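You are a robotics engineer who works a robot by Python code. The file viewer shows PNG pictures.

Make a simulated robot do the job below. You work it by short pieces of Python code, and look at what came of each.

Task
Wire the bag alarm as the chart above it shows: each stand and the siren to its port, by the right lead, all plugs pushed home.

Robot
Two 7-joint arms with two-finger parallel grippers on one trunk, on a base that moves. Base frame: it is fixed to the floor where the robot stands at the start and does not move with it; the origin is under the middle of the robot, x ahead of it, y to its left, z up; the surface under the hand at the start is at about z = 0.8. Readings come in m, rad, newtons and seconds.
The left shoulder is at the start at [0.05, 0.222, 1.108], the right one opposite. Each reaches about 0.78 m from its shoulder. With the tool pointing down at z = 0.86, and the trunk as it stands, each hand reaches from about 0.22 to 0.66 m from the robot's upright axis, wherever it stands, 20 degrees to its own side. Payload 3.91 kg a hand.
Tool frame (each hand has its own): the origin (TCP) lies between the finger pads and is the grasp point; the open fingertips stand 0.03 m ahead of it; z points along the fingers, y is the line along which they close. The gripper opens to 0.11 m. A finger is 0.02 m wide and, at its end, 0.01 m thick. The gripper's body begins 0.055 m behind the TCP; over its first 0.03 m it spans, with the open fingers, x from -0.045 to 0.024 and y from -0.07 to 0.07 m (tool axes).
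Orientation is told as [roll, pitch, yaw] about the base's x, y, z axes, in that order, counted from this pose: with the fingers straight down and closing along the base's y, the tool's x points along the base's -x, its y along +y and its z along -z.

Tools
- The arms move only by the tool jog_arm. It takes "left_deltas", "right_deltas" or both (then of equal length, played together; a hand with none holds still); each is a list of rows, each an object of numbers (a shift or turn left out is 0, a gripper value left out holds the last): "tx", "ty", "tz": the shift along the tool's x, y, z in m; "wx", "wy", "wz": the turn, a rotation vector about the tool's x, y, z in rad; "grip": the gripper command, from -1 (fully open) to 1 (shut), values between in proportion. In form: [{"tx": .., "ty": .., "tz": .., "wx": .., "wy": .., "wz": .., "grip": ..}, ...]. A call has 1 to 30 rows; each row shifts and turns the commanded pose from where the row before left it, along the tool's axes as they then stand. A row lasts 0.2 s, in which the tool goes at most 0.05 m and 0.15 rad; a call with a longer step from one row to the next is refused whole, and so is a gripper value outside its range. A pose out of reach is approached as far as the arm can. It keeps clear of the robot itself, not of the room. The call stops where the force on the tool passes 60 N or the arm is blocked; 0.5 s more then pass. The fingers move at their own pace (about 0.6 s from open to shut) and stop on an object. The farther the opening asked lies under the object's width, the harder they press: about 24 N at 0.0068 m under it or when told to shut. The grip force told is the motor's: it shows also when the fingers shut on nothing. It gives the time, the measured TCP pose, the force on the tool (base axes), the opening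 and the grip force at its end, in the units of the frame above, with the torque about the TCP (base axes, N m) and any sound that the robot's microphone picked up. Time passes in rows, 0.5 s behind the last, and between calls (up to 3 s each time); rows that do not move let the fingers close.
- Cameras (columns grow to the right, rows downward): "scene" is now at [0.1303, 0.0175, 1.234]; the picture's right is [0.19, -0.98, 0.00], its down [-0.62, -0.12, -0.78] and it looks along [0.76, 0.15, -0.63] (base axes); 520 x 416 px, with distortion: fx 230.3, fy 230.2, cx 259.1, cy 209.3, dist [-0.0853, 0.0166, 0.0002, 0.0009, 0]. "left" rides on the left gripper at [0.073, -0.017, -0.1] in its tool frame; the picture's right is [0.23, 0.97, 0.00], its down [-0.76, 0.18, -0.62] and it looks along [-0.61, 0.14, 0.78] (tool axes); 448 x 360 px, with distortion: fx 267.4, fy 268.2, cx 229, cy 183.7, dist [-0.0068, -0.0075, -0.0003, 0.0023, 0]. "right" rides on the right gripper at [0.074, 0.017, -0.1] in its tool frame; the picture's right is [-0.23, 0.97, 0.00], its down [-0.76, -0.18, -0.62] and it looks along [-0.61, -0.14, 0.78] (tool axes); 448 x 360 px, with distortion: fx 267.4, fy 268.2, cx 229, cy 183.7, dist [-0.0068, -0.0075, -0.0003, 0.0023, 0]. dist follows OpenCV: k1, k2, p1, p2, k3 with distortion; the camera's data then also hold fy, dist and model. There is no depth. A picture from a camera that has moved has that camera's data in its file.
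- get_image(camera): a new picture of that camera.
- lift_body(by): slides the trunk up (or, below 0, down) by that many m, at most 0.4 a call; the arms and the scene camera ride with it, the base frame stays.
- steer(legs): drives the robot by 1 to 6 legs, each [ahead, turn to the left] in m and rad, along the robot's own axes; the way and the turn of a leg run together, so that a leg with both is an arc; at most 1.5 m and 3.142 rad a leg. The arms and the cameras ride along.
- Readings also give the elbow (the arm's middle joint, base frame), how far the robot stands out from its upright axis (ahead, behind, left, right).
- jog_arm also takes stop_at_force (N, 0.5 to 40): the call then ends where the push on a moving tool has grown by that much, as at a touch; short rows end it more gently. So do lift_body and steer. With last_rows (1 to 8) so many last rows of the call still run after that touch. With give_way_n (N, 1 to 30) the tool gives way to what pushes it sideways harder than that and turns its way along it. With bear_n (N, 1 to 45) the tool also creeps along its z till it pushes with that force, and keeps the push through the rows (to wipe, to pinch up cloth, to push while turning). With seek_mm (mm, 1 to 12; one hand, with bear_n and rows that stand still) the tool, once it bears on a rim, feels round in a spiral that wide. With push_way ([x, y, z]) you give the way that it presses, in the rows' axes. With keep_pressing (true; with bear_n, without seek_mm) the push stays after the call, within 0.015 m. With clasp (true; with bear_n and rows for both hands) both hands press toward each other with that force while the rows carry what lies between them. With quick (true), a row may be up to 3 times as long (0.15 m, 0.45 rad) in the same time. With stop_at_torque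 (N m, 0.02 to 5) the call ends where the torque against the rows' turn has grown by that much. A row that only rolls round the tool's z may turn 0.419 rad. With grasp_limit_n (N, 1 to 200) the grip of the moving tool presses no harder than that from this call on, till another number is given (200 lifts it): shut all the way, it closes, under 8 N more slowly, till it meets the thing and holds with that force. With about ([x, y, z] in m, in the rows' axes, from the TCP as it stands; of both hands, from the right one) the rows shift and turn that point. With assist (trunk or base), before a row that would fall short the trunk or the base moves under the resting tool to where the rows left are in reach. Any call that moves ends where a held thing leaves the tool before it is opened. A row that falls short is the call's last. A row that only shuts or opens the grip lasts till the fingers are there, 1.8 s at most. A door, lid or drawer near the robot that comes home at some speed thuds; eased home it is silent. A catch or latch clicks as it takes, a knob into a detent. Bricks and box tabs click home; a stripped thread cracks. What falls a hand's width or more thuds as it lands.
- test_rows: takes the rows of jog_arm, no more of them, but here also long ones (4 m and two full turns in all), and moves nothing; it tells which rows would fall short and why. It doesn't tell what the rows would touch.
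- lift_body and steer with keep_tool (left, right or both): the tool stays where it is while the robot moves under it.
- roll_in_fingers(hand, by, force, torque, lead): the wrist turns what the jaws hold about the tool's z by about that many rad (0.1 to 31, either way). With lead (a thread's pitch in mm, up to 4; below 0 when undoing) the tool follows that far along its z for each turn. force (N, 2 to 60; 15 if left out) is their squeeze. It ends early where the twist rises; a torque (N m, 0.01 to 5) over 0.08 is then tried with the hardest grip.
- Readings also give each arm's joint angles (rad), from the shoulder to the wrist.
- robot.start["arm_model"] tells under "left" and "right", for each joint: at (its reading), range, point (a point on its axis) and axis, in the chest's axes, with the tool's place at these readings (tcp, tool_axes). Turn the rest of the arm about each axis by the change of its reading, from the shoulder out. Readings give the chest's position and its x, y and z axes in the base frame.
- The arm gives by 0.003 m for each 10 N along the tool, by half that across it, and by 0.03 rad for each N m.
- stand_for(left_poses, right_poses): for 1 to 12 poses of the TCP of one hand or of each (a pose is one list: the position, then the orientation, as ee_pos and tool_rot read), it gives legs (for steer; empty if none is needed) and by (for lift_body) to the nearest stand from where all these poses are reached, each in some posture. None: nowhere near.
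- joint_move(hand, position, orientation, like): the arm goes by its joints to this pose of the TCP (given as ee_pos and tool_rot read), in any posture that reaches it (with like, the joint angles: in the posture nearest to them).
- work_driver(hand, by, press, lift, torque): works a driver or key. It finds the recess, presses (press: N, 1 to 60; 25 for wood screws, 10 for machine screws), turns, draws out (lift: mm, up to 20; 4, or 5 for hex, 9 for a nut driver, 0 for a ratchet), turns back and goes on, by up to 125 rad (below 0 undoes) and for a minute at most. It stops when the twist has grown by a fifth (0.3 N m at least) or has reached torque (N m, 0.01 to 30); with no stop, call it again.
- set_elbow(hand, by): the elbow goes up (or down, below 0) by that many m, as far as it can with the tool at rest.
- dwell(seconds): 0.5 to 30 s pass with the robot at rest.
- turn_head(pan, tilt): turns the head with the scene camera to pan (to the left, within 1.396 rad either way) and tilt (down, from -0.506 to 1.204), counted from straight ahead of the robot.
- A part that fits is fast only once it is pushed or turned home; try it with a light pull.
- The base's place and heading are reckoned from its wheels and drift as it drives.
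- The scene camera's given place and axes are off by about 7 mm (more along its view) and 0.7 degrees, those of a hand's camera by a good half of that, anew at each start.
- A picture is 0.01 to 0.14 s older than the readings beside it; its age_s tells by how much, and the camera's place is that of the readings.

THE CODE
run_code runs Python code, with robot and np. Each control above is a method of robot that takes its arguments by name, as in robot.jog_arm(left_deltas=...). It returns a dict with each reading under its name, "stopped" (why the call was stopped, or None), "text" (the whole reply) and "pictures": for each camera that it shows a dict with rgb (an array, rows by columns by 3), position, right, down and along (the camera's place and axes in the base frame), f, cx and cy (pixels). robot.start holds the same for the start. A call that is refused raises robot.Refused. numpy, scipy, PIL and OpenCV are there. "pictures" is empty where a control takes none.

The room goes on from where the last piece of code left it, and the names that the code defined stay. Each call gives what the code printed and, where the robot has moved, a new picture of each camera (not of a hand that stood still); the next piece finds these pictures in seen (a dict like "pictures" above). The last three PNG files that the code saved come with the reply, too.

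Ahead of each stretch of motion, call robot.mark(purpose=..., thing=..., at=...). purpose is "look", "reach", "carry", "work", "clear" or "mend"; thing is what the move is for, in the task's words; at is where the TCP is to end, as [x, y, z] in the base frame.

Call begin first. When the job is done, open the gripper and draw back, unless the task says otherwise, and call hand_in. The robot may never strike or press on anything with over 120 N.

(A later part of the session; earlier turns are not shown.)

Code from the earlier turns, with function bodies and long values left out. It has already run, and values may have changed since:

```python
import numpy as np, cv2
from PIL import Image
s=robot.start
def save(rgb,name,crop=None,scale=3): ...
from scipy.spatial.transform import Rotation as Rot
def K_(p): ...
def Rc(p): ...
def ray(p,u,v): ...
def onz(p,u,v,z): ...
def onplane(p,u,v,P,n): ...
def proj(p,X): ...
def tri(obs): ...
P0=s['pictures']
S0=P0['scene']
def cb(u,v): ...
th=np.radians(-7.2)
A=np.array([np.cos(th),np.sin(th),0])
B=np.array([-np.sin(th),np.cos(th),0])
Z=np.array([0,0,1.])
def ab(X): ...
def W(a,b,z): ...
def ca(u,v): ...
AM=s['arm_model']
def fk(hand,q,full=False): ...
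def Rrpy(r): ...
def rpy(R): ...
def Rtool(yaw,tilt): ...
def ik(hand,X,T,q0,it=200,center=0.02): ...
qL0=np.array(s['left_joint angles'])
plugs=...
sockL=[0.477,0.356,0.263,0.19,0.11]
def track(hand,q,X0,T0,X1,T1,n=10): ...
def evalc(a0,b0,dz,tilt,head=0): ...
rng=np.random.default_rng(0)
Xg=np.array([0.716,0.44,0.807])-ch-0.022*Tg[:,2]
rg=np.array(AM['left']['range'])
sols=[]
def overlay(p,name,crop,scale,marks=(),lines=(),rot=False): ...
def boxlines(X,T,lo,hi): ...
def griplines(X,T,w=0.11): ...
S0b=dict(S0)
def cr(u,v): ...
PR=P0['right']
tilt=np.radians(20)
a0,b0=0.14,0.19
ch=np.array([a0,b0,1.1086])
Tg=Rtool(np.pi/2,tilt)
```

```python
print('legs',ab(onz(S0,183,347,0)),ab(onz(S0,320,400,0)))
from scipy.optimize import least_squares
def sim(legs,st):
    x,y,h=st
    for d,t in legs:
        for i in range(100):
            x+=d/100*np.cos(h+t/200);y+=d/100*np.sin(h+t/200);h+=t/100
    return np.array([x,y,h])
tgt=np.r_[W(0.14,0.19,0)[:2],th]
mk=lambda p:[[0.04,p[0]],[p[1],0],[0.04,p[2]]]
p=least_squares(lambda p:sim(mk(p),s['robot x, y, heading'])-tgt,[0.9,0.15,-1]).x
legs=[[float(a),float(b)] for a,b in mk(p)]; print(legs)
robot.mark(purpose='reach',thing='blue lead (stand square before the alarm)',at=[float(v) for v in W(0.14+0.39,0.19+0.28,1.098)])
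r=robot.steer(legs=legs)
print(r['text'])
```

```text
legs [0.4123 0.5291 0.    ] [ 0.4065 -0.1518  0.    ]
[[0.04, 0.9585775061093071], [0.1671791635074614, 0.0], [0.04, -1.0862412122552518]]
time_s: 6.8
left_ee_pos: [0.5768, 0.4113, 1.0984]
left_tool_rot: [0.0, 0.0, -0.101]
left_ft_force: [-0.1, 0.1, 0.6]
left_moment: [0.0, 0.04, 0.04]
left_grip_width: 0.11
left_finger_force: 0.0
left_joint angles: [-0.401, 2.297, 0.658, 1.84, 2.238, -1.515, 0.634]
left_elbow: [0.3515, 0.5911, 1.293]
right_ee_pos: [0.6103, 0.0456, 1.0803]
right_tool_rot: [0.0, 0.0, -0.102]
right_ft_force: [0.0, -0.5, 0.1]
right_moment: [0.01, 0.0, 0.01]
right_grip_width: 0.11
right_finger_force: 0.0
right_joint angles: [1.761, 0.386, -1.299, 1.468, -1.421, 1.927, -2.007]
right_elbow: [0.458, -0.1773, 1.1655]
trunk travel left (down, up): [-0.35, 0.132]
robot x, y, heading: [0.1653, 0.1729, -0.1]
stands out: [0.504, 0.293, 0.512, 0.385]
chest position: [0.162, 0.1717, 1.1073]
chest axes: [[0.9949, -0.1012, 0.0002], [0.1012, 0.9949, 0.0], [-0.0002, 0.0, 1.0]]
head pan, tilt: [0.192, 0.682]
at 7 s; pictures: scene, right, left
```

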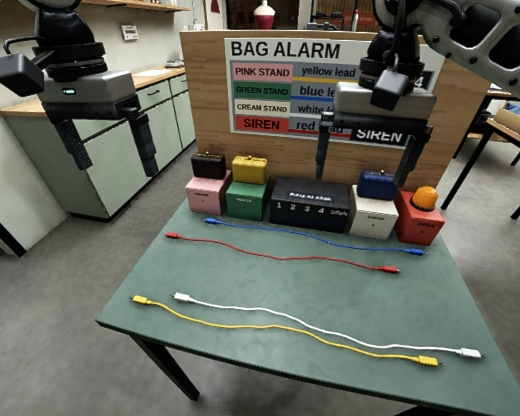

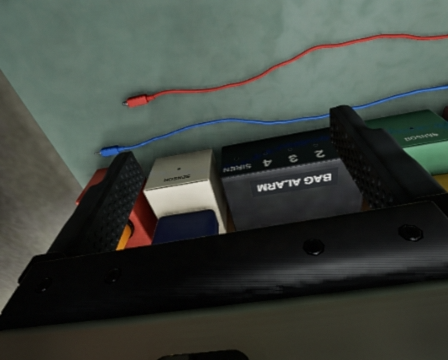

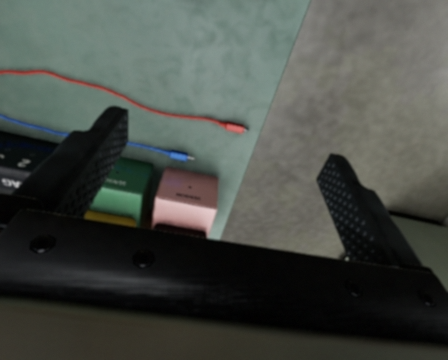

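```python
DB={}
def grab(cam,n=4):
    ps=[robot.get_image(camera=cam) for _ in range(n)]
    p=dict(ps[-1]['pictures'][cam]); st=np.array([q['pictures'][cam]['rgb'] for q in ps],float)
    p['rgb']=st.mean(0); p['cam']=cam; p['sd']=st.std(0).mean()
    return p
for c in ('scene','left','right'):
    DB[c+'1']=grab(c); print(c,DB[c+'1']['sd'],DB[c+'1']['position'])
def gam(p,g=0.6):
    q=dict(p); q['rgb']=255*(np.clip(p['rgb'],0,255)/255.)**g; return q
def view(p,name,crop,scale,g=0.7,marks=(),lines=(),grid=10):
    # enlarged crop with pixel ticks (no rotation)
    im=Image.fromarray(np.clip(gam(p,g)['rgb'],0,255).astype(np.uint8)).crop(crop)
    im=np.array(im.resize((int(im.width*scale),int(im.height*scale)),Image.BICUBIC))
    f=lambda uv:(int(round((uv[0]+.5-crop[0])*scale-.5)),int(round((uv[1]+.5-crop[1])*scale-.5)))
    if grid:
        for u in range(-(-crop[0]//grid)*grid,crop[2],grid):
            x=f((u,0))[0]; cv2.line(im,(x,0),(x,8),(255,255,0),1); cv2.putText(im,str(u),(x-12,20),0,0.4,(255,255,0),1)
        for v in range(-(-crop[1]//grid)*grid,crop[3],grid):
            y=f((0,v))[1]; cv2.line(im,(0,y),(8,y),(255,255,0),1); cv2.putText(im,str(v),(10,y+4),0,0.4,(255,255,0),1)
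    for X in marks:
        uv=proj(p,X)[0] if len(X)==3 else X
        cv2.drawMarker(im,f(uv),(255,0,255),cv2.MARKER_CROSS,10,1)
    for L in lines:
        uv=proj(p,L)
        for i in range(len(uv)-1): cv2.line(im,f(uv[i]),f(uv[i+1]),(0,255,255),1)
    Image.fromarray(im).save(name)
view(DB['scene1'],'a.png',(160,140,460,290),5)
view(DB['right1'],'b.png',(70,80,448,250),4,g=0.55)
view(DB['left1'],'c.png',(80,100,270,250),6)
```

```text
scene 0.6437043263455235 [0.2942 0.1763 1.234 ]
left 2.3758948811761944 [0.5003 0.4004 1.1996]
right 2.4256753447279644 [0.5402 0.0679 1.1813]
at 7 s; pictures: a.png, b.png, c.png
```

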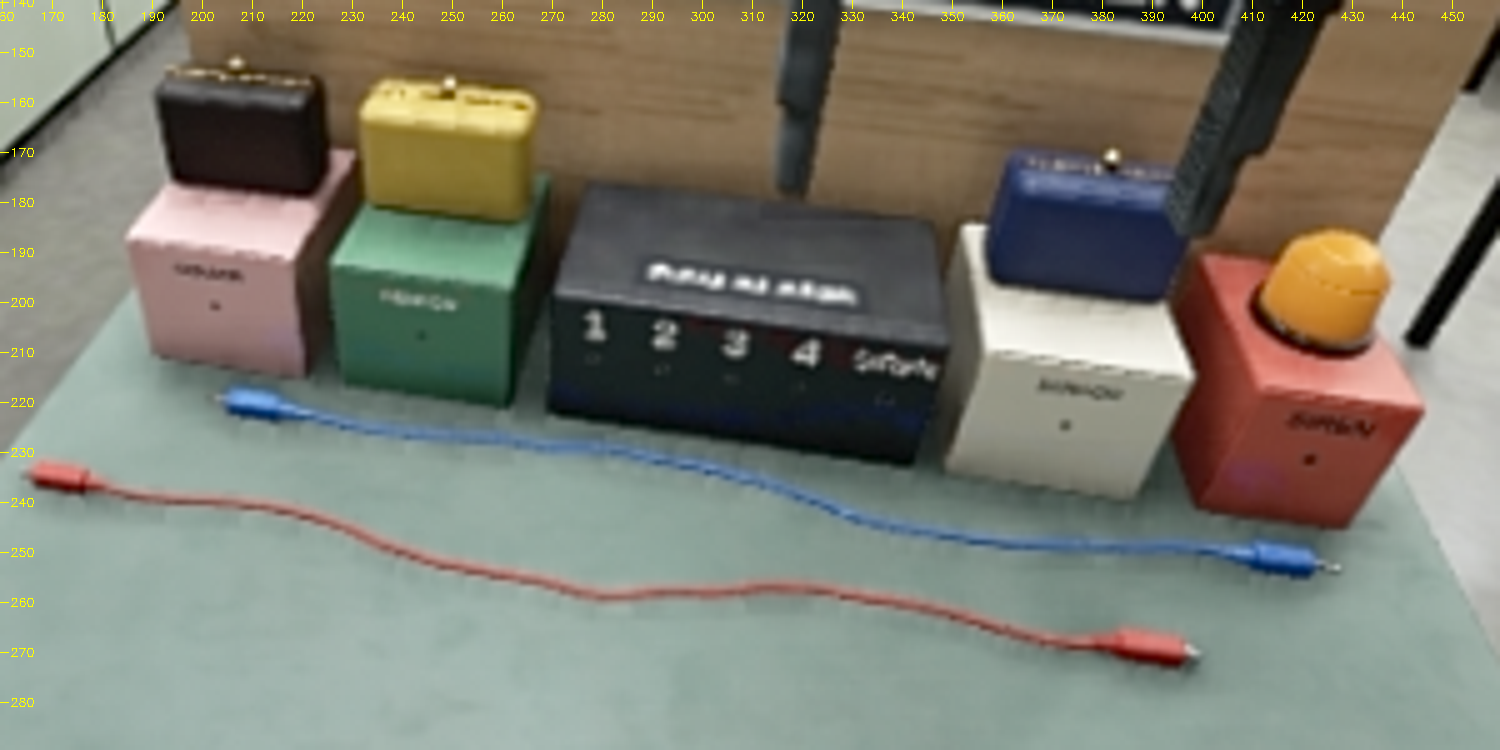

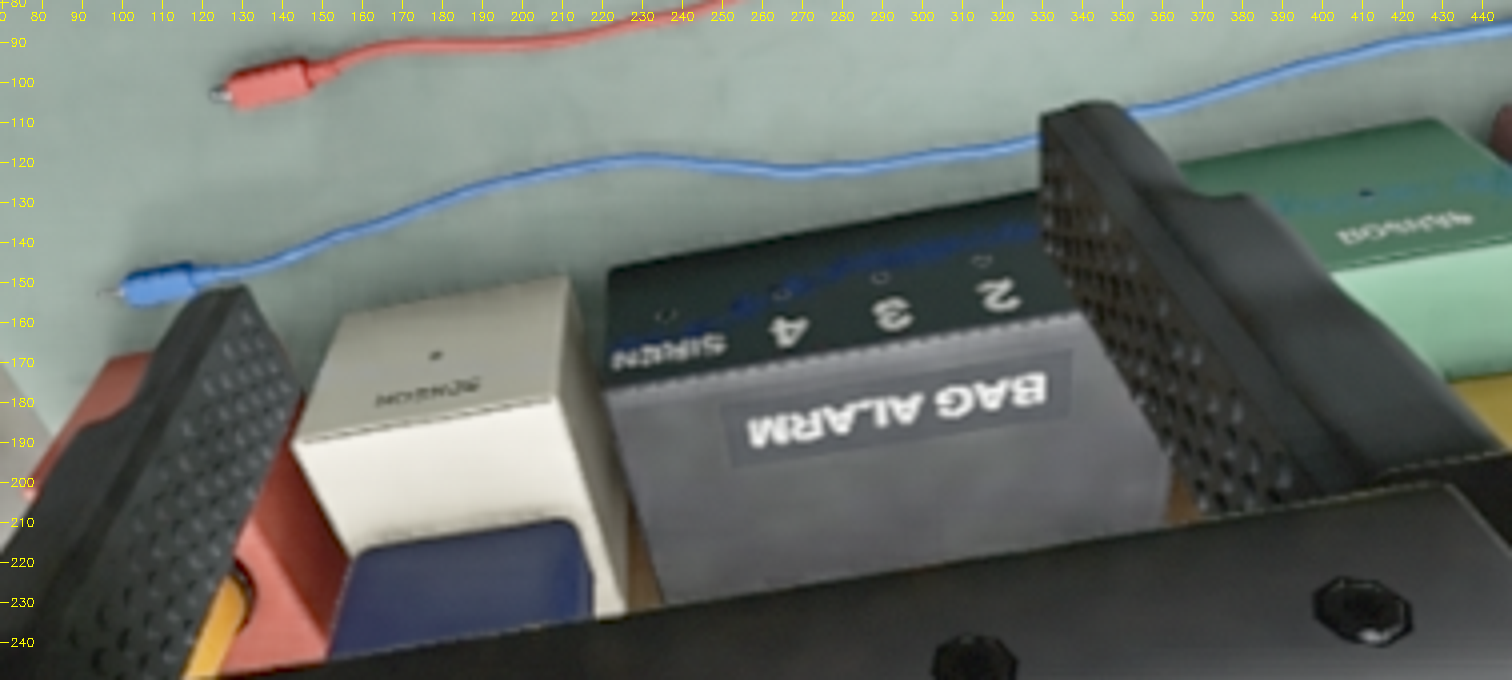

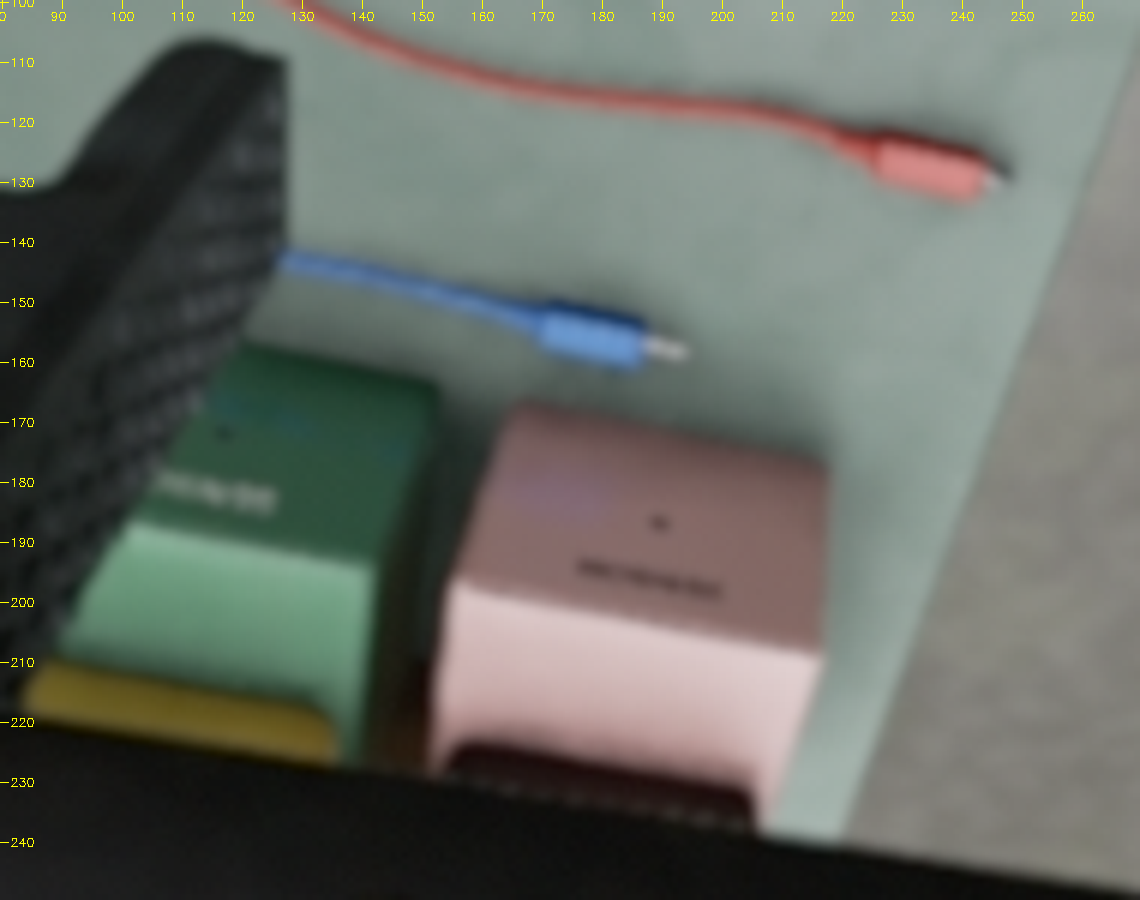

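```python
OBS=[]  # (picture key, point name, u, v, sigma px)
def addobs(key,crop,scale,d,sig=0.6):
    for k,(x,y) in d.items():
        OBS[:]=[o for o in OBS if not(o[0]==key and o[1]==k)]
        OBS.append((key,k,crop[0]+(x+.5)/scale-.5,crop[1]+(y+.5)/scale-.5,sig))
addobs('scene1',(160,140),5,{'h_pink':(215,305),'h_green':(422,335),'h_1':(593,358),'h_2':(662,369),'h_3':(732,379),'h_S':(884,400),'h_cream':(1065,425),'h_siren':(1310,459)},0.4)
addobs('scene1',(160,140),5,{'T_pinkL':(127,239),'T_pinkR':(292,260),'B_pinkL':(153,356),'B_pinkR':(304,376),'T_greenL':(331,262),'T_greenR':(514,285),'B_greenL':(345,383),'B_greenR':(510,406),'T_boxL':(553,293),'T_boxR':(949,348),'B_boxL':(549,412),'B_boxR':(914,464),'T_creamL':(985,350),'T_creamR':(1195,378),'B_creamL':(946,468),'B_creamR':(1135,499),'T_sirenL':(1249,388),'T_sirenR':(1424,410),'B_sirenL':(1196,508),'B_sirenR':(1349,529)},0.8)
addobs('right1',(70,80),4,{'h_cream':(435,355),'h_S':(666,315),'h_4':(782,293),'h_3':(881,277),'h_2':(982,261),'h_green':(1366,193)},0.4)
addobs('right1',(70,80),4,{'B_creamR':(346,315),'B_creamL':(568,274),'T_creamR':(297,442),'T_creamL':(556,399),'B_boxR':(609,269),'T_boxR':(606,388),'B_greenL':(1434,117)},0.8)
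addobs('left1',(80,100),6,{'h_pink':(659,523),'h_green':(224,433)},0.4)
addobs('left1',(80,100),6,{'B_pinkR':(513,403),'B_pinkL':(831,464),'T_pinkR':(453,580),'T_pinkL':(823,655),'B_greenL':(441,385),'T_greenL':(372,570)},0.9)
addobs('scene1',(160,140),5,{'p_blueL':(253,403),'p_blueR':(1284,558),'p_redL':(60,477),'p_redR':(1151,646)},0.7)
addobs('right1',(70,80),4,{'p_redR':(269,83),'p_blueR':(158,286)},0.7)
addobs('left1',(80,100),6,{'p_redL':(929,166),'p_blueL':(592,334)},0.7)
CAL={c:np.zeros(6) for c in('scene','left','right')}
def corr(p,cal=None,extra=None):
    c=(CAL if cal is None else cal)[p['cam']]; R=Rc(p); q=dict(p)
    R2=Rot.from_rotvec(c[3:]).as_matrix()@R
    q['position']=np.array(p['position'])+R.T@c[:3]
    if extra is not None:
        q['position']=q['position']+extra[:3]; R2=Rot.from_rotvec(extra[3:]).as_matrix()@R2
    u_,_,vt=np.linalg.svd(R2); R2=u_@vt
    q['right'],q['down'],q['along']=R2
    return q
PAR={'th':th,'af':0.745,'zt':0.8,'zh':0.844,'ztop':0.885}
PRI={'zt':(0.8,0.01)}
def point(name,P):
    t=P['th'];A_=np.array([np.cos(t),np.sin(t),0]);B_=np.array([-np.sin(t),np.cos(t),0])
    k,n=name.split('_',1)
    if k=='h': return P['af']*A_+P['b_'+n]*B_+P['zh']*Z
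    if k in'TB': return P['af']*A_+P['e_'+n]*B_+(P['ztop'] if k=='T' else P['zt'])*Z
    if k=='p': return P['pa_'+n]*A_+P['pb_'+n]*B_+(P['zt']+0.0055)*Z
    if k=='f': return np.array([P['fx_'+n],P['fy_'+n],P['fz_'+n]])
EXT={}
def bundle(show=True):
    global A,B,th
    for key,name,u,v,sg in OBS:
        k,n=name.split('_',1); p=corr(DB[key])
        if k=='h' and 'b_'+n not in PAR: PAR['b_'+n]=ab(onplane(p,u,v,W(PAR['af'],0,0),A))[1]
        if k in'TB' and 'e_'+n not in PAR: PAR['e_'+n]=ab(onplane(p,u,v,W(PAR['af'],0,0),A))[1]
        if k=='p' and 'pa_'+n not in PAR: PAR['pa_'+n],PAR['pb_'+n],_=ab(onz(p,u,v,0.8055))
        if k=='f' and 'fx_'+n not in PAR: PAR['fx_'+n],PAR['fy_'+n],PAR['fz_'+n]=onz(p,u,v,0.82)
    names=list(PAR); keys=sorted({o[0] for o in OBS}); cams=['scene','left','right']
    def unpack(x):
        P=dict(zip(names,x)); n=len(names)
        cal={c:x[n+6*i:n+6*i+6] for i,c in enumerate(cams)}
        ex={k:x[n+18+6*i:n+24+6*i] for i,k in enumerate(keys)}
        return P,cal,ex
    def res(x):
        P,cal,ex=unpack(x); r=[]
        for k in keys:
            oo=[o for o in OBS if o[0]==k]; p=corr(DB[k],cal,ex[k])
            uv=proj(p,[point(o[1],P) for o in oo])
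            r.append(((uv-np.array([o[2:4] for o in oo]))/np.array([[o[4]] for o in oo])).ravel())
        for c in cams: r.append(cal[c]/(np.r_[.005,.005,.007,[.009]*3] if c=='scene' else np.r_[.003,.003,.004,[.005]*3]))
        for k in keys: r.append(ex[k]/np.r_[[.0005]*3,[.0015]*3])
        r.append([(P[k]-m)/sd for k,(m,sd) in PRI.items()])
        return np.concatenate(r)
    x0=np.r_[[PAR[n] for n in names],np.concatenate([CAL[c] for c in cams]),np.concatenate([EXT.get(k,np.zeros(6)) for k in keys])]
    so=least_squares(res,x0,x_scale=0.001,loss='soft_l1',f_scale=2,max_nfev=30)
    P,cal,ex=unpack(so.x); PAR.update(P);CAL.update(cal);EXT.update(ex)
    sd=np.sqrt(np.diag(np.linalg.pinv(so.jac.T@so.jac)))
    th=PAR['th'];A=np.array([np.cos(th),np.sin(th),0]);B=np.array([-np.sin(th),np.cos(th),0])
    if show:
        print('cost',round(so.cost,1),'n',2*len(OBS))
        print(' '.join('%s=%.4f(%.1f)'%(n,PAR[n],1000*sd[i]) for i,n in enumerate(names) if not n.startswith('e_')))
        for c in cams: print(c,CAL[c])
        for o in OBS:
            e=proj(corr(DB[o[0]],None,EXT[o[0]]),point(o[1],PAR))[0]-o[2:4]
            if np.abs(e).max()>2*o[4]: print('  resid',o[0],o[1],e.round(1))
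bundle()
print({k:round(v,4) for k,v in PAR.items() if k.startswith('e_')})
```

```text
cost 15.0 n 114
th=-0.1302(5.1) af=0.7433(4.8) zt=0.8009(5.6) zh=0.8441(5.1) ztop=0.8841(4.7) b_pink=0.4735(5.2) b_green=0.3528(4.6) b_1=0.2585(4.5) b_2=0.2217(4.4) b_3=0.1854(4.5) b_S=0.1057(5.0) b_cream=0.0149(5.8) b_siren=-0.1057(7.3) b_4=0.1493(4.7) pa_blueL=0.7102(4.7) pb_blueL=0.4435(5.0) pa_blueR=0.7108(4.6) pb_blueR=-0.0996(7.2) pa_redL=0.6339(4.1) pb_redL=0.5228(5.3) pa_redR=0.6407(3.9) pb_redR=-0.0200(6.1)
scene [ 0.0052 -0.0007  0.     -0.0001 -0.0053 -0.0008]
left [ 0.0009  0.0002  0.002   0.0002 -0.0023  0.002 ]
right [ 0.0003 -0.0007 -0.002  -0.002  -0.0013 -0.0034]
{'e_pinkL': np.float64(0.5221), 'e_pinkR': np.float64(0.4237), 'e_greenL': np.float64(0.4011), 'e_greenR': np.float64(0.3026), 'e_boxL': np.float64(0.2812), 'e_boxR': np.float64(0.0828), 'e_creamL': np.float64(0.0653), 'e_creamR': np.float64(-0.0325), 'e_sirenL': np.float64(-0.0625), 'e_sirenR': np.float64(-0.1433)}
at 7 s; pictures: none, as the robot has not moved
```

```python
from scipy.interpolate import CubicSpline, PchipInterpolator
ST={'r':r}
def pose(h,r=None):
    r=r or ST['r']; return np.array(r[h+'_ee_pos']),Rrpy(r[h+'_tool_rot'])
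def G(w): return float(np.clip(1-2*w/0.11,-1,1))
def path(h,wps,n=None,vmax=0.035,wmax=0.13,start=None):
    """smooth path through waypoints (X,T[,grip]); returns poses"""
    X0,T0=start or pose(h); Xs=[X0]+[np.array(w[0]) for w in wps]; Ts=[T0]+[w[1] for w in wps]
    E=np.unwrap(np.array([rpy(T) for T in Ts]),axis=0)
    c=[0]
    for i in range(1,len(Xs)): c.append(c[-1]+max(np.linalg.norm(Xs[i]-Xs[i-1])/vmax,Rot.from_matrix(Ts[i]@Ts[i-1].T).magnitude()/wmax,0.3))
    c=np.array(c); f=PchipInterpolator(c,np.c_[np.array(Xs),E])
    def samp(n):
        v=np.minimum(1,np.minimum((np.arange(n)+1)/2.,(n-np.arange(n))/2.5)); u=np.cumsum(v)/v.sum()*c[-1]
        return u,[(y[:3],Rrpy(y[3:])) for y in f(u)]
    m=n or max(2,int(np.ceil(c[-1]+1.5)))
    while True:
        u,ps=samp(m); prev=(X0,T0); ok=True
        for p in ps:
            if np.linalg.norm(p[0]-prev[0])>0.048 or Rot.from_matrix(p[1]@prev[1].T).magnitude()>0.147: ok=False
            prev=p
        if ok or n: break
        m+=1
    gs=[None]*m
    for i,w in enumerate(wps):
        if len(w)>2 and w[2] is not None:
            j=int(np.searchsorted(u,c[i]+1e-9)); gs[min(j,m-1)]=w[2]
    return ps,gs
def rows(h,ps,gs=None,start=None):
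    X,T=start or pose(h); out=[]
    for i,(X1,T1) in enumerate(ps):
        t=T.T@(X1-X); w=Rot.from_matrix(T.T@T1).as_rotvec()
        d=dict(tx=float(t[0]),ty=float(t[1]),tz=float(t[2]),wx=float(w[0]),wy=float(w[1]),wz=float(w[2]))
        if gs is not None and gs[i] is not None: d['grip']=float(gs[i])
        out.append(d); X,T=X1,T1
    return out
def plan(left=None,right=None,**kw):
    d={h:w for h,w in(('left',left),('right',right)) if w}
    n=max(len(path(h,w,**kw)[0]) for h,w in d.items())
    return {h+'_deltas':rows(h,*path(h,w,n=n,**kw)) for h,w in d.items()}
def rep(r,hands=('left','right')):
    ST['r']=r
    print('t',r['time_s'],'stopped:',r['stopped'])
    for h in hands:
        X,T=pose(h); print(' ',h,'abz',ab(X),'rpy deg',np.degrees(rpy(T)-[0,0,th]).round(1),'F',ab(np.array(r[h+'_ft_force'])).round(1),'w',r[h+'_grip_width'],r[h+'_finger_force'],'q',r[h+'_joint angles'])
    ex=[l for l in r['text'].split('\n') if not l.startswith(('left_','right_','time_s','trunk travel','robot x','stands out','chest','head pan'))]
    if ex: print('  >>',ex)
    return r
def jog(**kw):
    return rep(robot.jog_arm(**kw),[h for h in('left','right') if h+'_deltas' in kw])
def mark(purpose,thing,X): robot.mark(purpose=purpose,thing=thing,at=[float(v) for v in X])
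TILT=np.radians(20)
def grasp_pose(C,yaw,back=0.003,clear=0.0015,tilt=TILT):
    T=Rtool(yaw,tilt); d=np.array([np.cos(yaw),np.sin(yaw),0])
    tip=np.array([C[0],C[1],PAR['zt']+clear+0.01*np.sin(tilt)])-back*d
    return tip-0.03*T[:,2],T
XgL,TgL=grasp_pose(point('p_blueL',PAR),th+np.pi/2); XgR,TgR=grasp_pose(point('p_blueR',PAR),th-np.pi/2)
def chest(r=None):
    r=r or ST['r']; return np.array(r['chest position']),np.array(r['chest axes']).T
c0,Rch=chest()
Xm=W(0.60,0.43,1.01); Tm=Rtool(th+np.radians(50),np.radians(15))
qm,e,m=ik('left',Rch.T@(Xm-c0),Rch.T@Tm,[2.01,0.96,-1.81,1.93,1.5,-1.66,1.71]); print(qm,e,m)
for f in np.linspace(0,1,9):
    x,t,P,_=fk('left',qL0+(qm-qL0)*f,True); print('   ',ab(c0+Rch@x).round(2),t[:,2].round(2),ab(c0+Rch@P[3]).round(2))
print(robot.test_rows(**plan(right=[(XgR+0.08*Z-0.04*A,TgR)]))['text'])
```

```text
[ 1.9884  0.775  -1.8282  1.7942  1.6133 -1.6124  1.8188] 1.7611516493867115e-09 0.394734526963636
    [0.52 0.48 1.1 ] [ 0.  0. -1.] [0.27 0.63 1.29]
    [0.5  0.57 1.1 ] [ 0.09 -0.05 -0.99] [0.21 0.67 1.26]
    [0.48 0.62 1.07] [ 0.13 -0.16 -0.98] [0.17 0.69 1.21]
    [0.48 0.63 1.03] [ 0.14 -0.27 -0.95] [0.17 0.71 1.15]
    [0.5  0.6  0.99] [ 0.11 -0.36 -0.92] [0.2  0.71 1.1 ]
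    [0.53 0.54 0.97] [ 0.05 -0.38 -0.92] [0.25 0.7  1.08]
    [0.56 0.48 0.97] [ 0.02 -0.29 -0.96] [0.31 0.68 1.09]
    [0.58 0.44 0.98] [ 0.05 -0.09 -0.99] [0.36 0.65 1.13]
    [0.6  0.43 1.01] [ 0.17  0.19 -0.97] [0.38 0.62 1.19]
every row is in reach
at 7 s; pictures: scene
```

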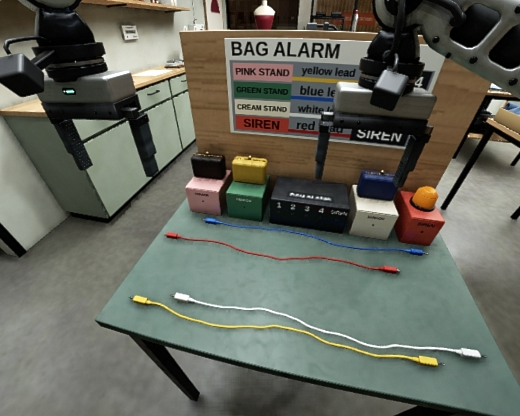

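```python
mark('reach','blue lead, left plug',Xm)
r=rep(robot.joint_move(hand='left',position=[float(v) for v in Xm],orientation=[float(v) for v in rpy(Tm)],like=[float(v) for v in qm]))
DB['left2']=grab('left')
view(DB['left2'],'a.png',(0,0,448,260),3.4,grid=20)
```

```text
t 11.8 stopped: None
  left abz [0.6006 0.43   1.0101] rpy deg [ -0.1 -15.   49.9] F [ 0.5  0.6 -0.4] w 0.11 0.0 q [1.941, 0.784, -1.768, 1.799, 1.587, -1.646, 1.824]
  right abz [0.5994 0.1242 1.0804] rpy deg [-0.1 -0.1  1.5] F [ 0.   0.4 -0.1] w 0.11 0.1 q [1.759, 0.386, -1.293, 1.468, -1.422, 1.93, -2.007]
at 12 s; pictures: scene, left, a.png
```

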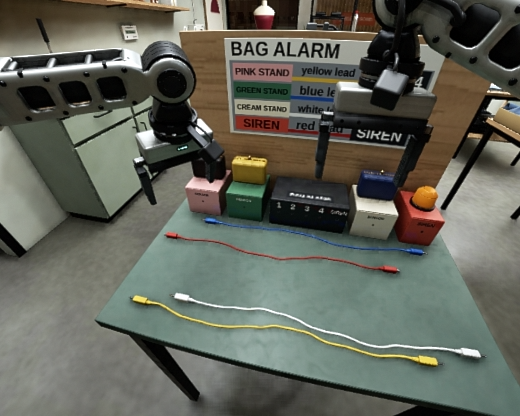

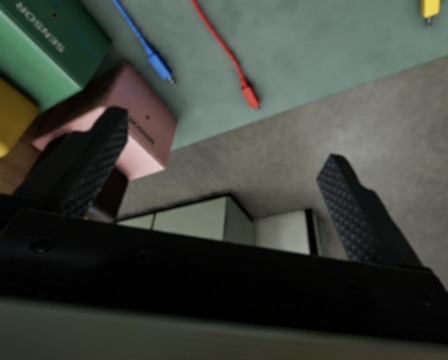

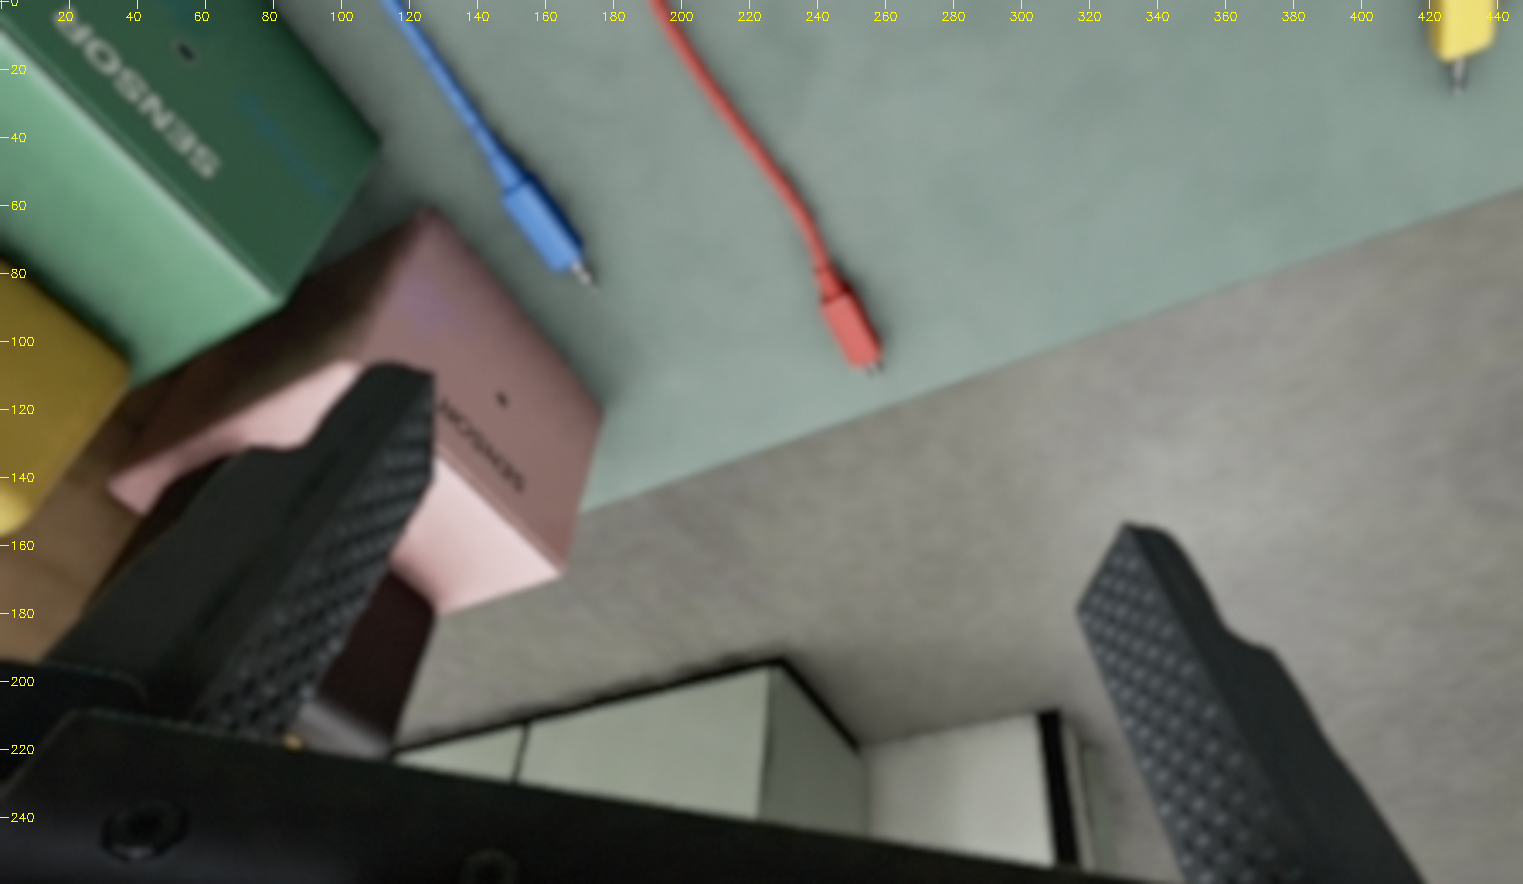

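```python
addobs('left2',(0,0),3.4,{'h_green':(184,51),'h_pink':(502,399)},0.4)
addobs('left2',(0,0),3.4,{'B_greenL':(381,144),'T_greenL':(281,305),'B_pinkR':(428,207),'B_pinkL':(604,409),'T_pinkL':(565,576),'p_blueL':(545,226),'p_redL':(851,327)},0.9)
bundle()
XgL,TgL=grasp_pose(point('p_blueL',PAR),th+np.pi/2); XgR,TgR=grasp_pose(point('p_blueR',PAR),th-np.pi/2)
HL=XgL+0.06*Z-0.038*A; HR=XgR+0.06*Z-0.05*A
kw=plan(left=[(HL,TgL,G(0.068))],right=[(W(0.63,-0.02,0.98),Rtool(th-np.radians(62),np.radians(14))),(HR,TgR,G(0.10))])
for row in kw['left_deltas'][3:4]: row['grip']=G(0.068)
for row in kw['right_deltas'][3:4]: row['grip']=G(0.10)
print(len(kw['left_deltas']),robot.test_rows(**kw)['text'])
mark('reach','blue lead, both plugs',HR)
r=jog(**kw)
for c in ('scene','left','right'): DB[c+'3']=grab(c)
view(DB['scene3'],'a.png',(210,20,460,160),5,grid=0,g=1)
view(DB['left3'],'b.png',(40,0,380,240),4,grid=20)
view(DB['right3'],'c.png',(80,0,420,240),4,grid=20)
```

```text
cost 22.0 n 132
th=-0.1296(4.5) af=0.7410(2.8) zt=0.8024(3.9) zh=0.8454(3.6) ztop=0.8858(3.4) b_pink=0.4723(3.4) b_green=0.3519(3.4) b_1=0.2580(3.7) b_2=0.2214(3.7) b_3=0.1852(3.9) b_S=0.1059(4.4) b_cream=0.0154(5.2) b_siren=-0.1048(6.4) b_4=0.1492(4.1) pa_blueL=0.7082(2.8) pb_blueL=0.4425(3.3) pa_blueR=0.7087(2.8) pb_blueR=-0.0987(6.3) pa_redL=0.6327(2.7) pb_redL=0.5210(3.3) pa_redR=0.6388(2.5) pb_redR=-0.0195(5.4)
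scene [ 0.0048 -0.001  -0.0002  0.0009 -0.0056 -0.0007]
left [-0.0006 -0.0009  0.0015  0.0012 -0.0035 -0.0001]
right [ 0.0002 -0.0013 -0.0029 -0.0032 -0.0016 -0.0027]
  resid right1 B_greenL [ 1.6 -0.1]
  resid left2 B_pinkL [0.4 2. ]
15 every row is in reach
t 15.2 stopped: None
  left abz [0.6696 0.4311 0.8952] rpy deg [  0.3 -20.2  89.9] F [ 0.4 -0.1 -0.4] w 0.0682 0.0 q [1.684, 0.48, -1.892, 1.299, 1.494, -1.59, 2.353]
  right abz [ 0.6606 -0.0856  0.8946] rpy deg [ -0.1 -19.8 -89.9] F [0.8 0.1 0. ] w 0.1001 0.1 q [1.595, 0.712, -1.731, 1.44, -1.782, 1.67, -0.815]
  >> ["left joints allow a turn about the tool's z of: [5.236, -0.698]", "right joints allow a turn about the tool's z of: [3.84, -2.094]"]
at 15 s; pictures: scene, right, left, a.png, b.png, c.png
```

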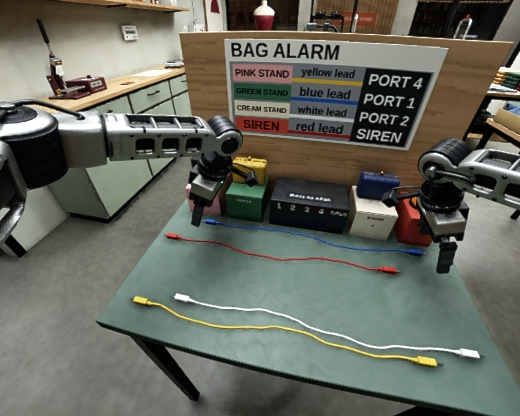

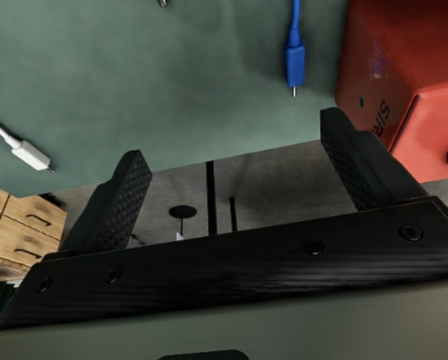

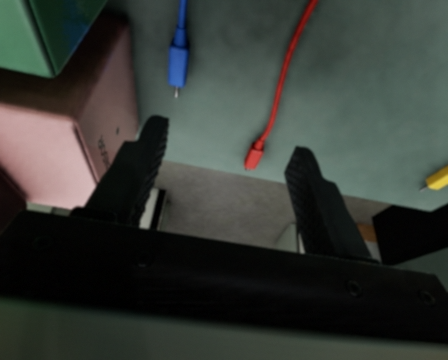

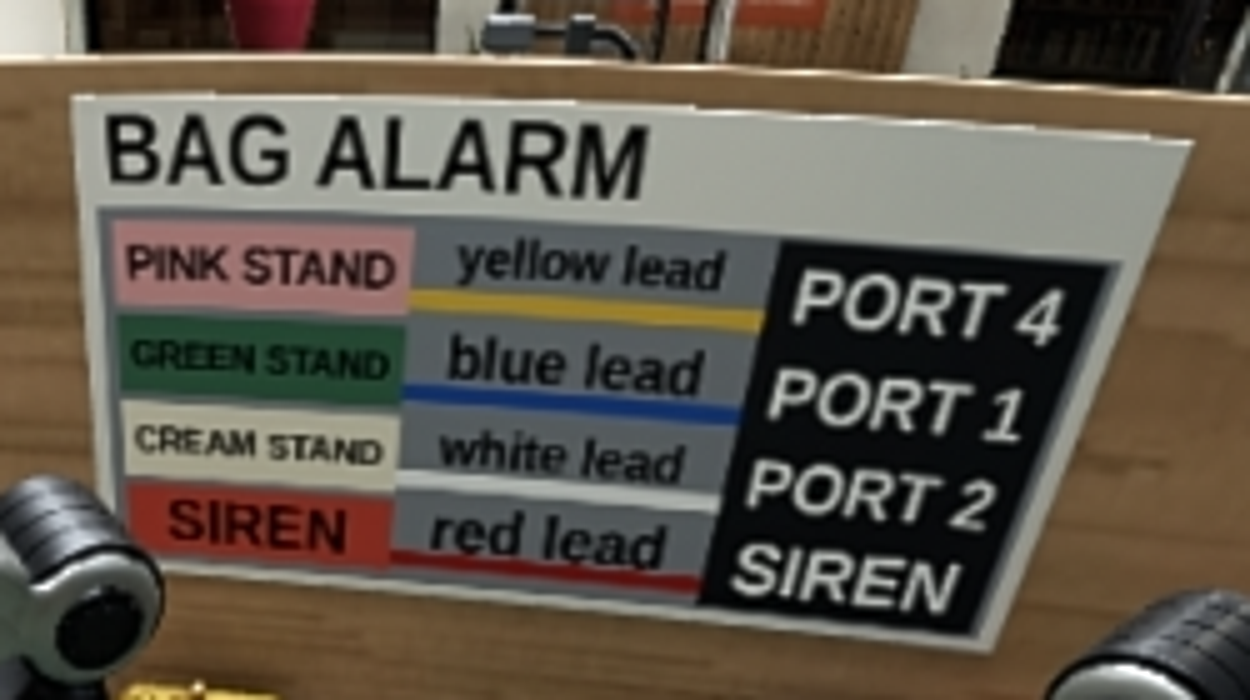

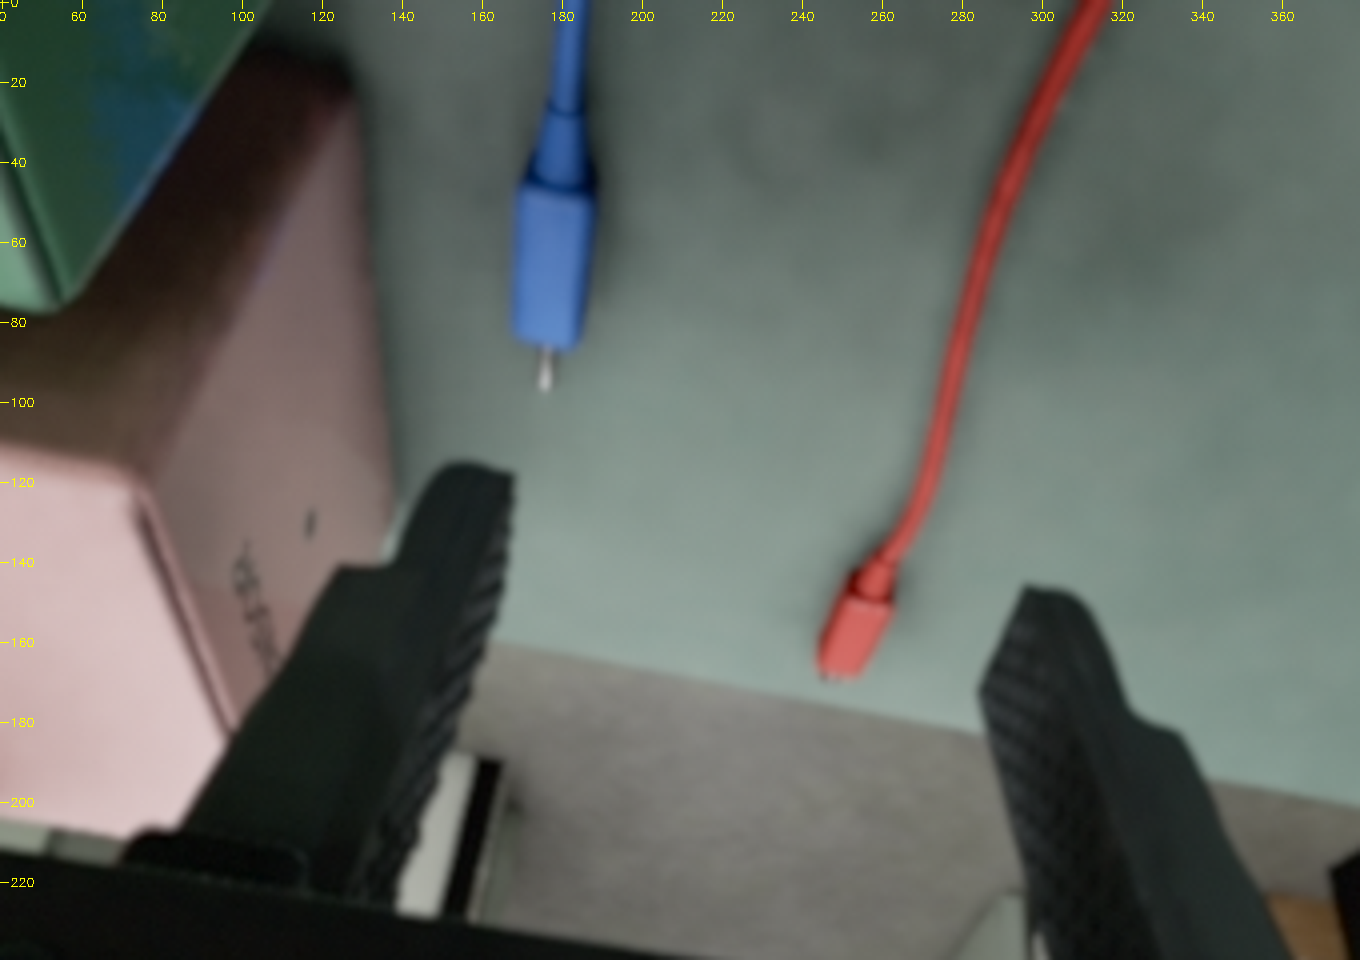

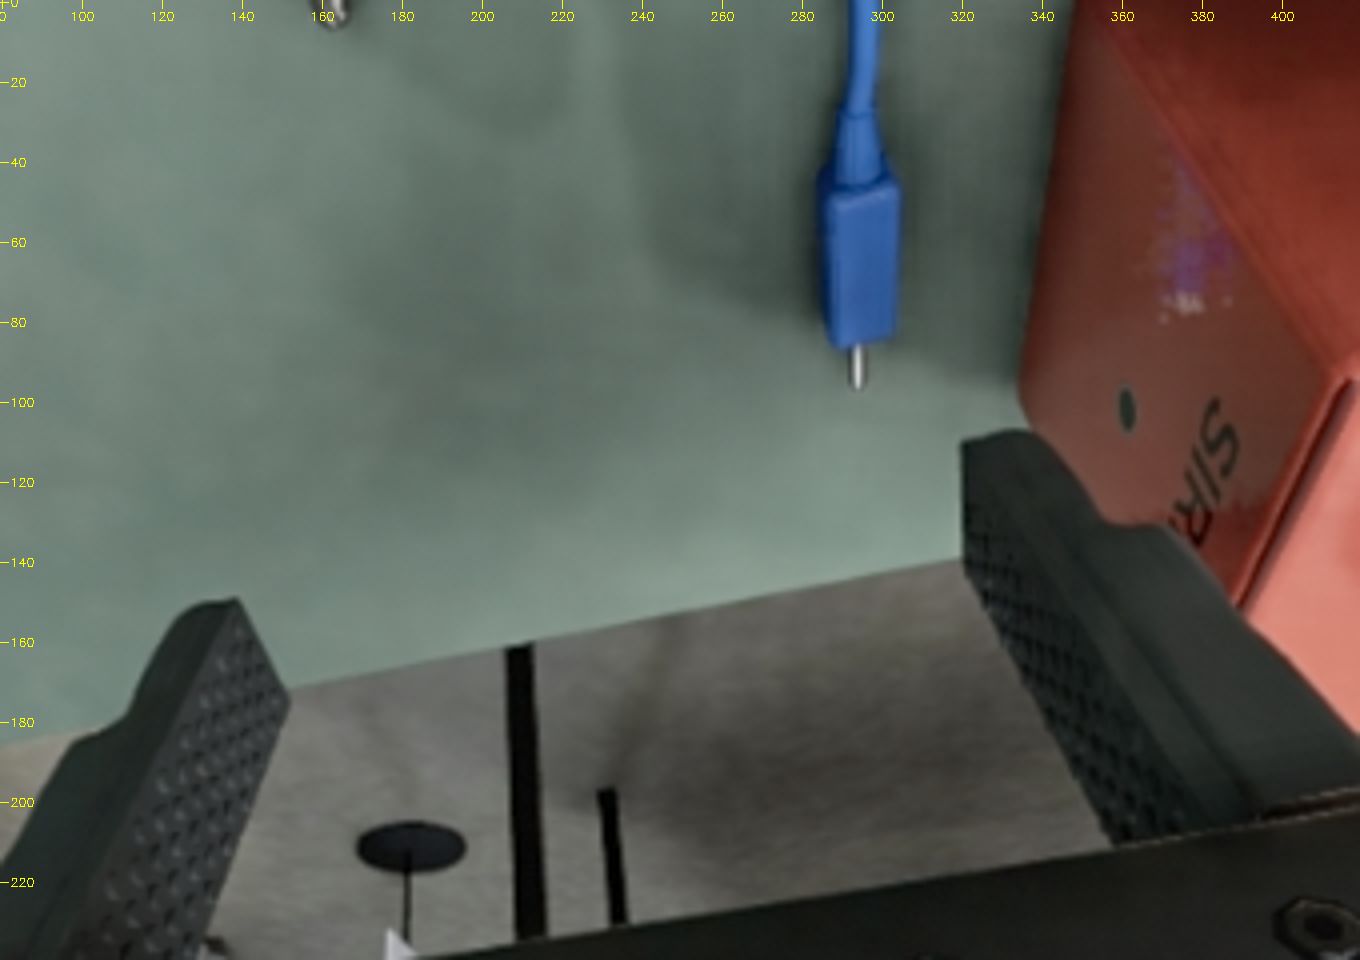

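```python
MOUNT={}
for h in('left','right'):
    X,T=pose(h); p=r['pictures'][h] if h in r['pictures'] else DB[h+'3']
    MOUNT[h]=(T.T@(p['position']-X),Rc(p)@T); print(h,MOUNT[h])
def toolof(p):
    m,Rm=MOUNT[p['cam']]; T=Rc(p).T@Rm; u_,_,vt=np.linalg.svd(T);T=u_@vt
    return np.array(p['position'])-T@m,T
def camintool(h,cal=None):
    m,Rm=MOUNT[h]; p=dict(DB[h+'3']); p['position']=m; p['right'],p['down'],p['along']=Rm
    return corr(p,cal)
PAR.update(Lb=0.030,Wb=0.011,Lp=0.014,fw=0.01,fz=0.03,fy=0.0)
PRI.update(fw=(0.01,0.0007),fz=(0.03,0.0005),fy=(0,0.0007),Wb=(0.011,0.001))
FOBS=[]
def addf(h,crop,scale,w,d):
    for (sx,sy),(x,y) in d.items(): FOBS.append((h,sx,sy,w,crop[0]+(x+.5)/scale-.5,crop[1]+(y+.5)/scale-.5))
addf('left',(40,0),4,0.0682,{(1,-1):(514,474),(1,1):(1026,586),(-1,1):(979,691)})
addf('left',(0,0),3.4,0.11,{(1,-1):(433,373),(1,1):(1125,523),(-1,1):(1077,608)})
addf('right',(80,0),4,0.1001,{(1,1):(961,443),(-1,1):(963,570),(1,-1):(238,598),(-1,-1):(290,703)})
addf('right',(70,80),4,0.11,{(1,1):(1040,117),(1,-1):(243,287),(-1,-1):(303,392)})
_point=point
def point(name,P):
    k,n=name.split('_',1)
    if k in('p','tf','tr','tip'):
        t=P['th'];A_=np.array([np.cos(t),np.sin(t),0]);B_=np.array([-np.sin(t),np.cos(t),0])
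        C=P['pa_'+n]*A_+P['pb_'+n]*B_+(P['zt']+P['Wb']/2)*Z
        if k=='p': return C
        y=t+P['py_'+n]; d=np.array([np.cos(y),np.sin(y),0])
        return C+{'tf':d*P['Lb']/2+Z*P['Wb']/2,'tr':-d*P['Lb']/2+Z*P['Wb']/2,'tip':d*(P['Lb']/2+P['Lp'])}[k]
    return _point(name,P)
def bundle(show=True,only=None):
    global A,B,th
    for key,name,u,v,sg in OBS:
        k,n=name.split('_',1); p=corr(DB[key])
        if k=='h' and 'b_'+n not in PAR: PAR['b_'+n]=ab(onplane(p,u,v,W(PAR['af'],0,0),A))[1]
        if k in('T','B') and 'e_'+n not in PAR: PAR['e_'+n]=ab(onplane(p,u,v,W(PAR['af'],0,0),A))[1]
        if k in('p','tf','tr','tip') and 'pa_'+n not in PAR: PAR['pa_'+n],PAR['pb_'+n],_=ab(onz(p,u,v,0.8055))
        if k in('tf','tr','tip') and 'py_'+n not in PAR: PAR['py_'+n]=np.pi/2*(1 if 'L' in n else -1)
    names=list(PAR); keys=sorted({o[0] for o in OBS}); cams=['scene','left','right']
    def unpack(x):
        P=dict(zip(names,x)); n=len(names)
        return P,{c:x[n+6*i:n+6*i+6] for i,c in enumerate(cams)},{k:x[n+18+6*i:n+24+6*i] for i,k in enumerate(keys)}
    grp={k:[o for o in OBS if o[0]==k] for k in keys}
    def res(x):
        P,cal,ex=unpack(x); r=[]
        for k in keys:
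            oo=grp[k]; p=corr(DB[k],cal,ex[k])
            uv=proj(p,[point(o[1],P) for o in oo])
            r.append(((uv-np.array([o[2:4] for o in oo]))/np.array([[o[4]] for o in oo])).ravel())
        for h in('left','right'):
            oo=[o for o in FOBS if o[0]==h]
            uv=proj(camintool(h,cal),[[o[1]*P['fw'],o[2]*(o[3]/2+P['fy']),P['fz']] for o in oo])
            r.append(((uv-np.array([o[4:6] for o in oo]))/0.7).ravel())
        for c in cams: r.append(cal[c]/(np.r_[.005,.005,.007,[.009]*3] if c=='scene' else np.r_[.003,.003,.004,[.005]*3]))
        for k in keys: r.append(ex[k]/np.r_[[.0005]*3,[.0015]*3])
        r.append([(P[k]-m)/sd for k,(m,sd) in PRI.items()])
        return np.concatenate(r)
    x0=np.r_[[PAR[n] for n in names],np.concatenate([CAL[c] for c in cams]),np.concatenate([EXT.get(k,np.zeros(6)) for k in keys])]
    so=least_squares(res,x0,x_scale='jac',loss='soft_l1',f_scale=2,max_nfev=25)
    P,cal,ex=unpack(so.x); PAR.update(P);CAL.update(cal);EXT.update(ex)
    sd=np.sqrt(np.diag(np.linalg.pinv(so.jac.T@so.jac)))
    th=PAR['th'];A=np.array([np.cos(th),np.sin(th),0]);B=np.array([-np.sin(th),np.cos(th),0])
    if show:
        print('cost',round(so.cost,1),'n',2*len(OBS))
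        print(' '.join('%s=%.4f(%.1f)'%(n,PAR[n],1000*sd[i]) for i,n in enumerate(names) if not n.startswith('e_') and (only is None or n[:3] not in('pa_','pb_','py_') or any(o in n for o in only))))
        for c in cams: print(c,CAL[c])
        for o in OBS:
            e=proj(corr(DB[o[0]],None,EXT[o[0]]),point(o[1],PAR))[0]-o[2:4]
            if np.abs(e).max()>2*o[4]: print('  resid',o[0],o[1],e.round(1))
addobs('left3',(40,0),4,{'h_pink':(310,523)},0.4)
addobs('left3',(40,0),4,{'tf_blueL':(545,347),'tr_blueL':(556,192),'tip_blueL':(544,391),'tf_redL':(837,675),'tr_redL':(871,601)},0.7)
addobs('left3',(40,0),4,{'B_pinkL':(397,503),'T_pinkR':(140,480),'T_greenL':(65,302)},1.5)
addobs('right3',(80,0),4,{'h_siren':(1127,410)},0.4)
addobs('right3',(80,0),4,{'tf_blueR':(864,342),'tr_blueR':(868,194),'tip_blueR':(857,389)},0.7)
addobs('right3',(80,0),4,{'B_sirenR':(1019,394),'T_sirenL':(1343,372)},1.5)
bundle()
for h in('left','right'):
    oo=[o for o in FOBS if o[0]==h]
    print((proj(camintool(h),[[o[1]*PAR['fw'],o[2]*(o[3]/2+PAR['fy']),PAR['fz']] for o in oo])-np.array([o[4:6] for o in oo])).round(1).tolist())
pl=corr(DB['left3'],None,EXT['left3']); pr=corr(DB['right3'],None,EXT['right3'])
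for uv in[(1040,90),(995,210),(962,340),(935,460)]: print('red cable',ab(onz(pl,40+uv[0]/4,uv[1]/4,PAR['zt']+.002)))
print('width',[ab(onz(pr,80+u/4,v/4,PAR['zt']+.011)) for u,v in[(833,270),(900,260)]],[ab(onz(pl,40+u/4,v/4,PAR['zt']+.011)) for u,v in[(513,265),(585,275)]])
```

```text
left (array([ 0.0741, -0.0156, -0.1008]), array([[ 0.227 ,  0.9738, -0.0002],
       [-0.7626,  0.1778, -0.6219],
       [-0.6056,  0.1414,  0.7831]]))
right (array([ 0.0725,  0.0164, -0.1   ]), array([[-0.2271,  0.9738,  0.0035],
       [-0.7616, -0.1753, -0.6237],
       [-0.6069, -0.1444,  0.7816]]))
cost 41.9 n 162
th=-0.1283(1.5) af=0.7405(0.8) zt=0.8026(1.4) zh=0.8463(1.2) ztop=0.8859(1.0) b_pink=0.4703(1.5) b_green=0.3506(1.2) b_1=0.2568(1.6) b_2=0.2205(1.3) b_3=0.1844(1.3) b_S=0.1052(1.4) b_cream=0.0149(1.6) b_siren=-0.1058(2.0) b_4=0.1486(1.3) pa_blueL=0.7093(0.7) pb_blueL=0.4411(1.3) pa_blueR=0.7095(0.6) pb_blueR=-0.0992(1.8) pa_redL=0.6345(0.8) pb_redL=0.5190(1.5) pa_redR=0.6392(1.1) pb_redR=-0.0206(1.8) Lb=0.0285(0.6) Wb=0.0084(0.9) Lp=0.0137(0.7) fw=0.0095(0.1) fz=0.0300(0.5) fy=0.0006(0.3) py_blueL=1.5660(15.1) py_redL=1.5941(33.8) py_blueR=-1.6000(15.6)
scene [ 0.0034 -0.0006  0.0011  0.0005 -0.0081  0.0001]
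left [-0.0035 -0.0025  0.0022  0.0026 -0.0077 -0.0003]
right [ 0.0011 -0.0011 -0.0033 -0.003  -0.0004 -0.0025]
  resid scene1 T_sirenL [ 2.4 -0.1]
  resid left2 T_greenL [-0.2 -1.8]
[[0.5, 0.3], [-0.2, -0.8], [-0.7, 0.2], [-0.3, 0.2], [0.4, -0.7], [-0.0, 0.5]]
[[0.0, 0.4], [0.3, 0.1], [-0.3, 0.4], [-0.0, 0.0], [0.1, -0.2], [0.6, -0.2], [-0.7, -0.8]]
red cable [0.6445 0.3983 0.8046]
red cable [0.6433 0.4164 0.8046]
red cable [0.6392 0.4399 0.8046]
red cable [0.6338 0.4672 0.8046]
width [array([ 0.7041, -0.0954,  0.8136]), array([ 0.7147, -0.0965,  0.8136])] [array([0.7145, 0.4391, 0.8136]), array([0.7032, 0.4379, 0.8136])]
at 15 s; pictures: none, as the robot has not moved
```

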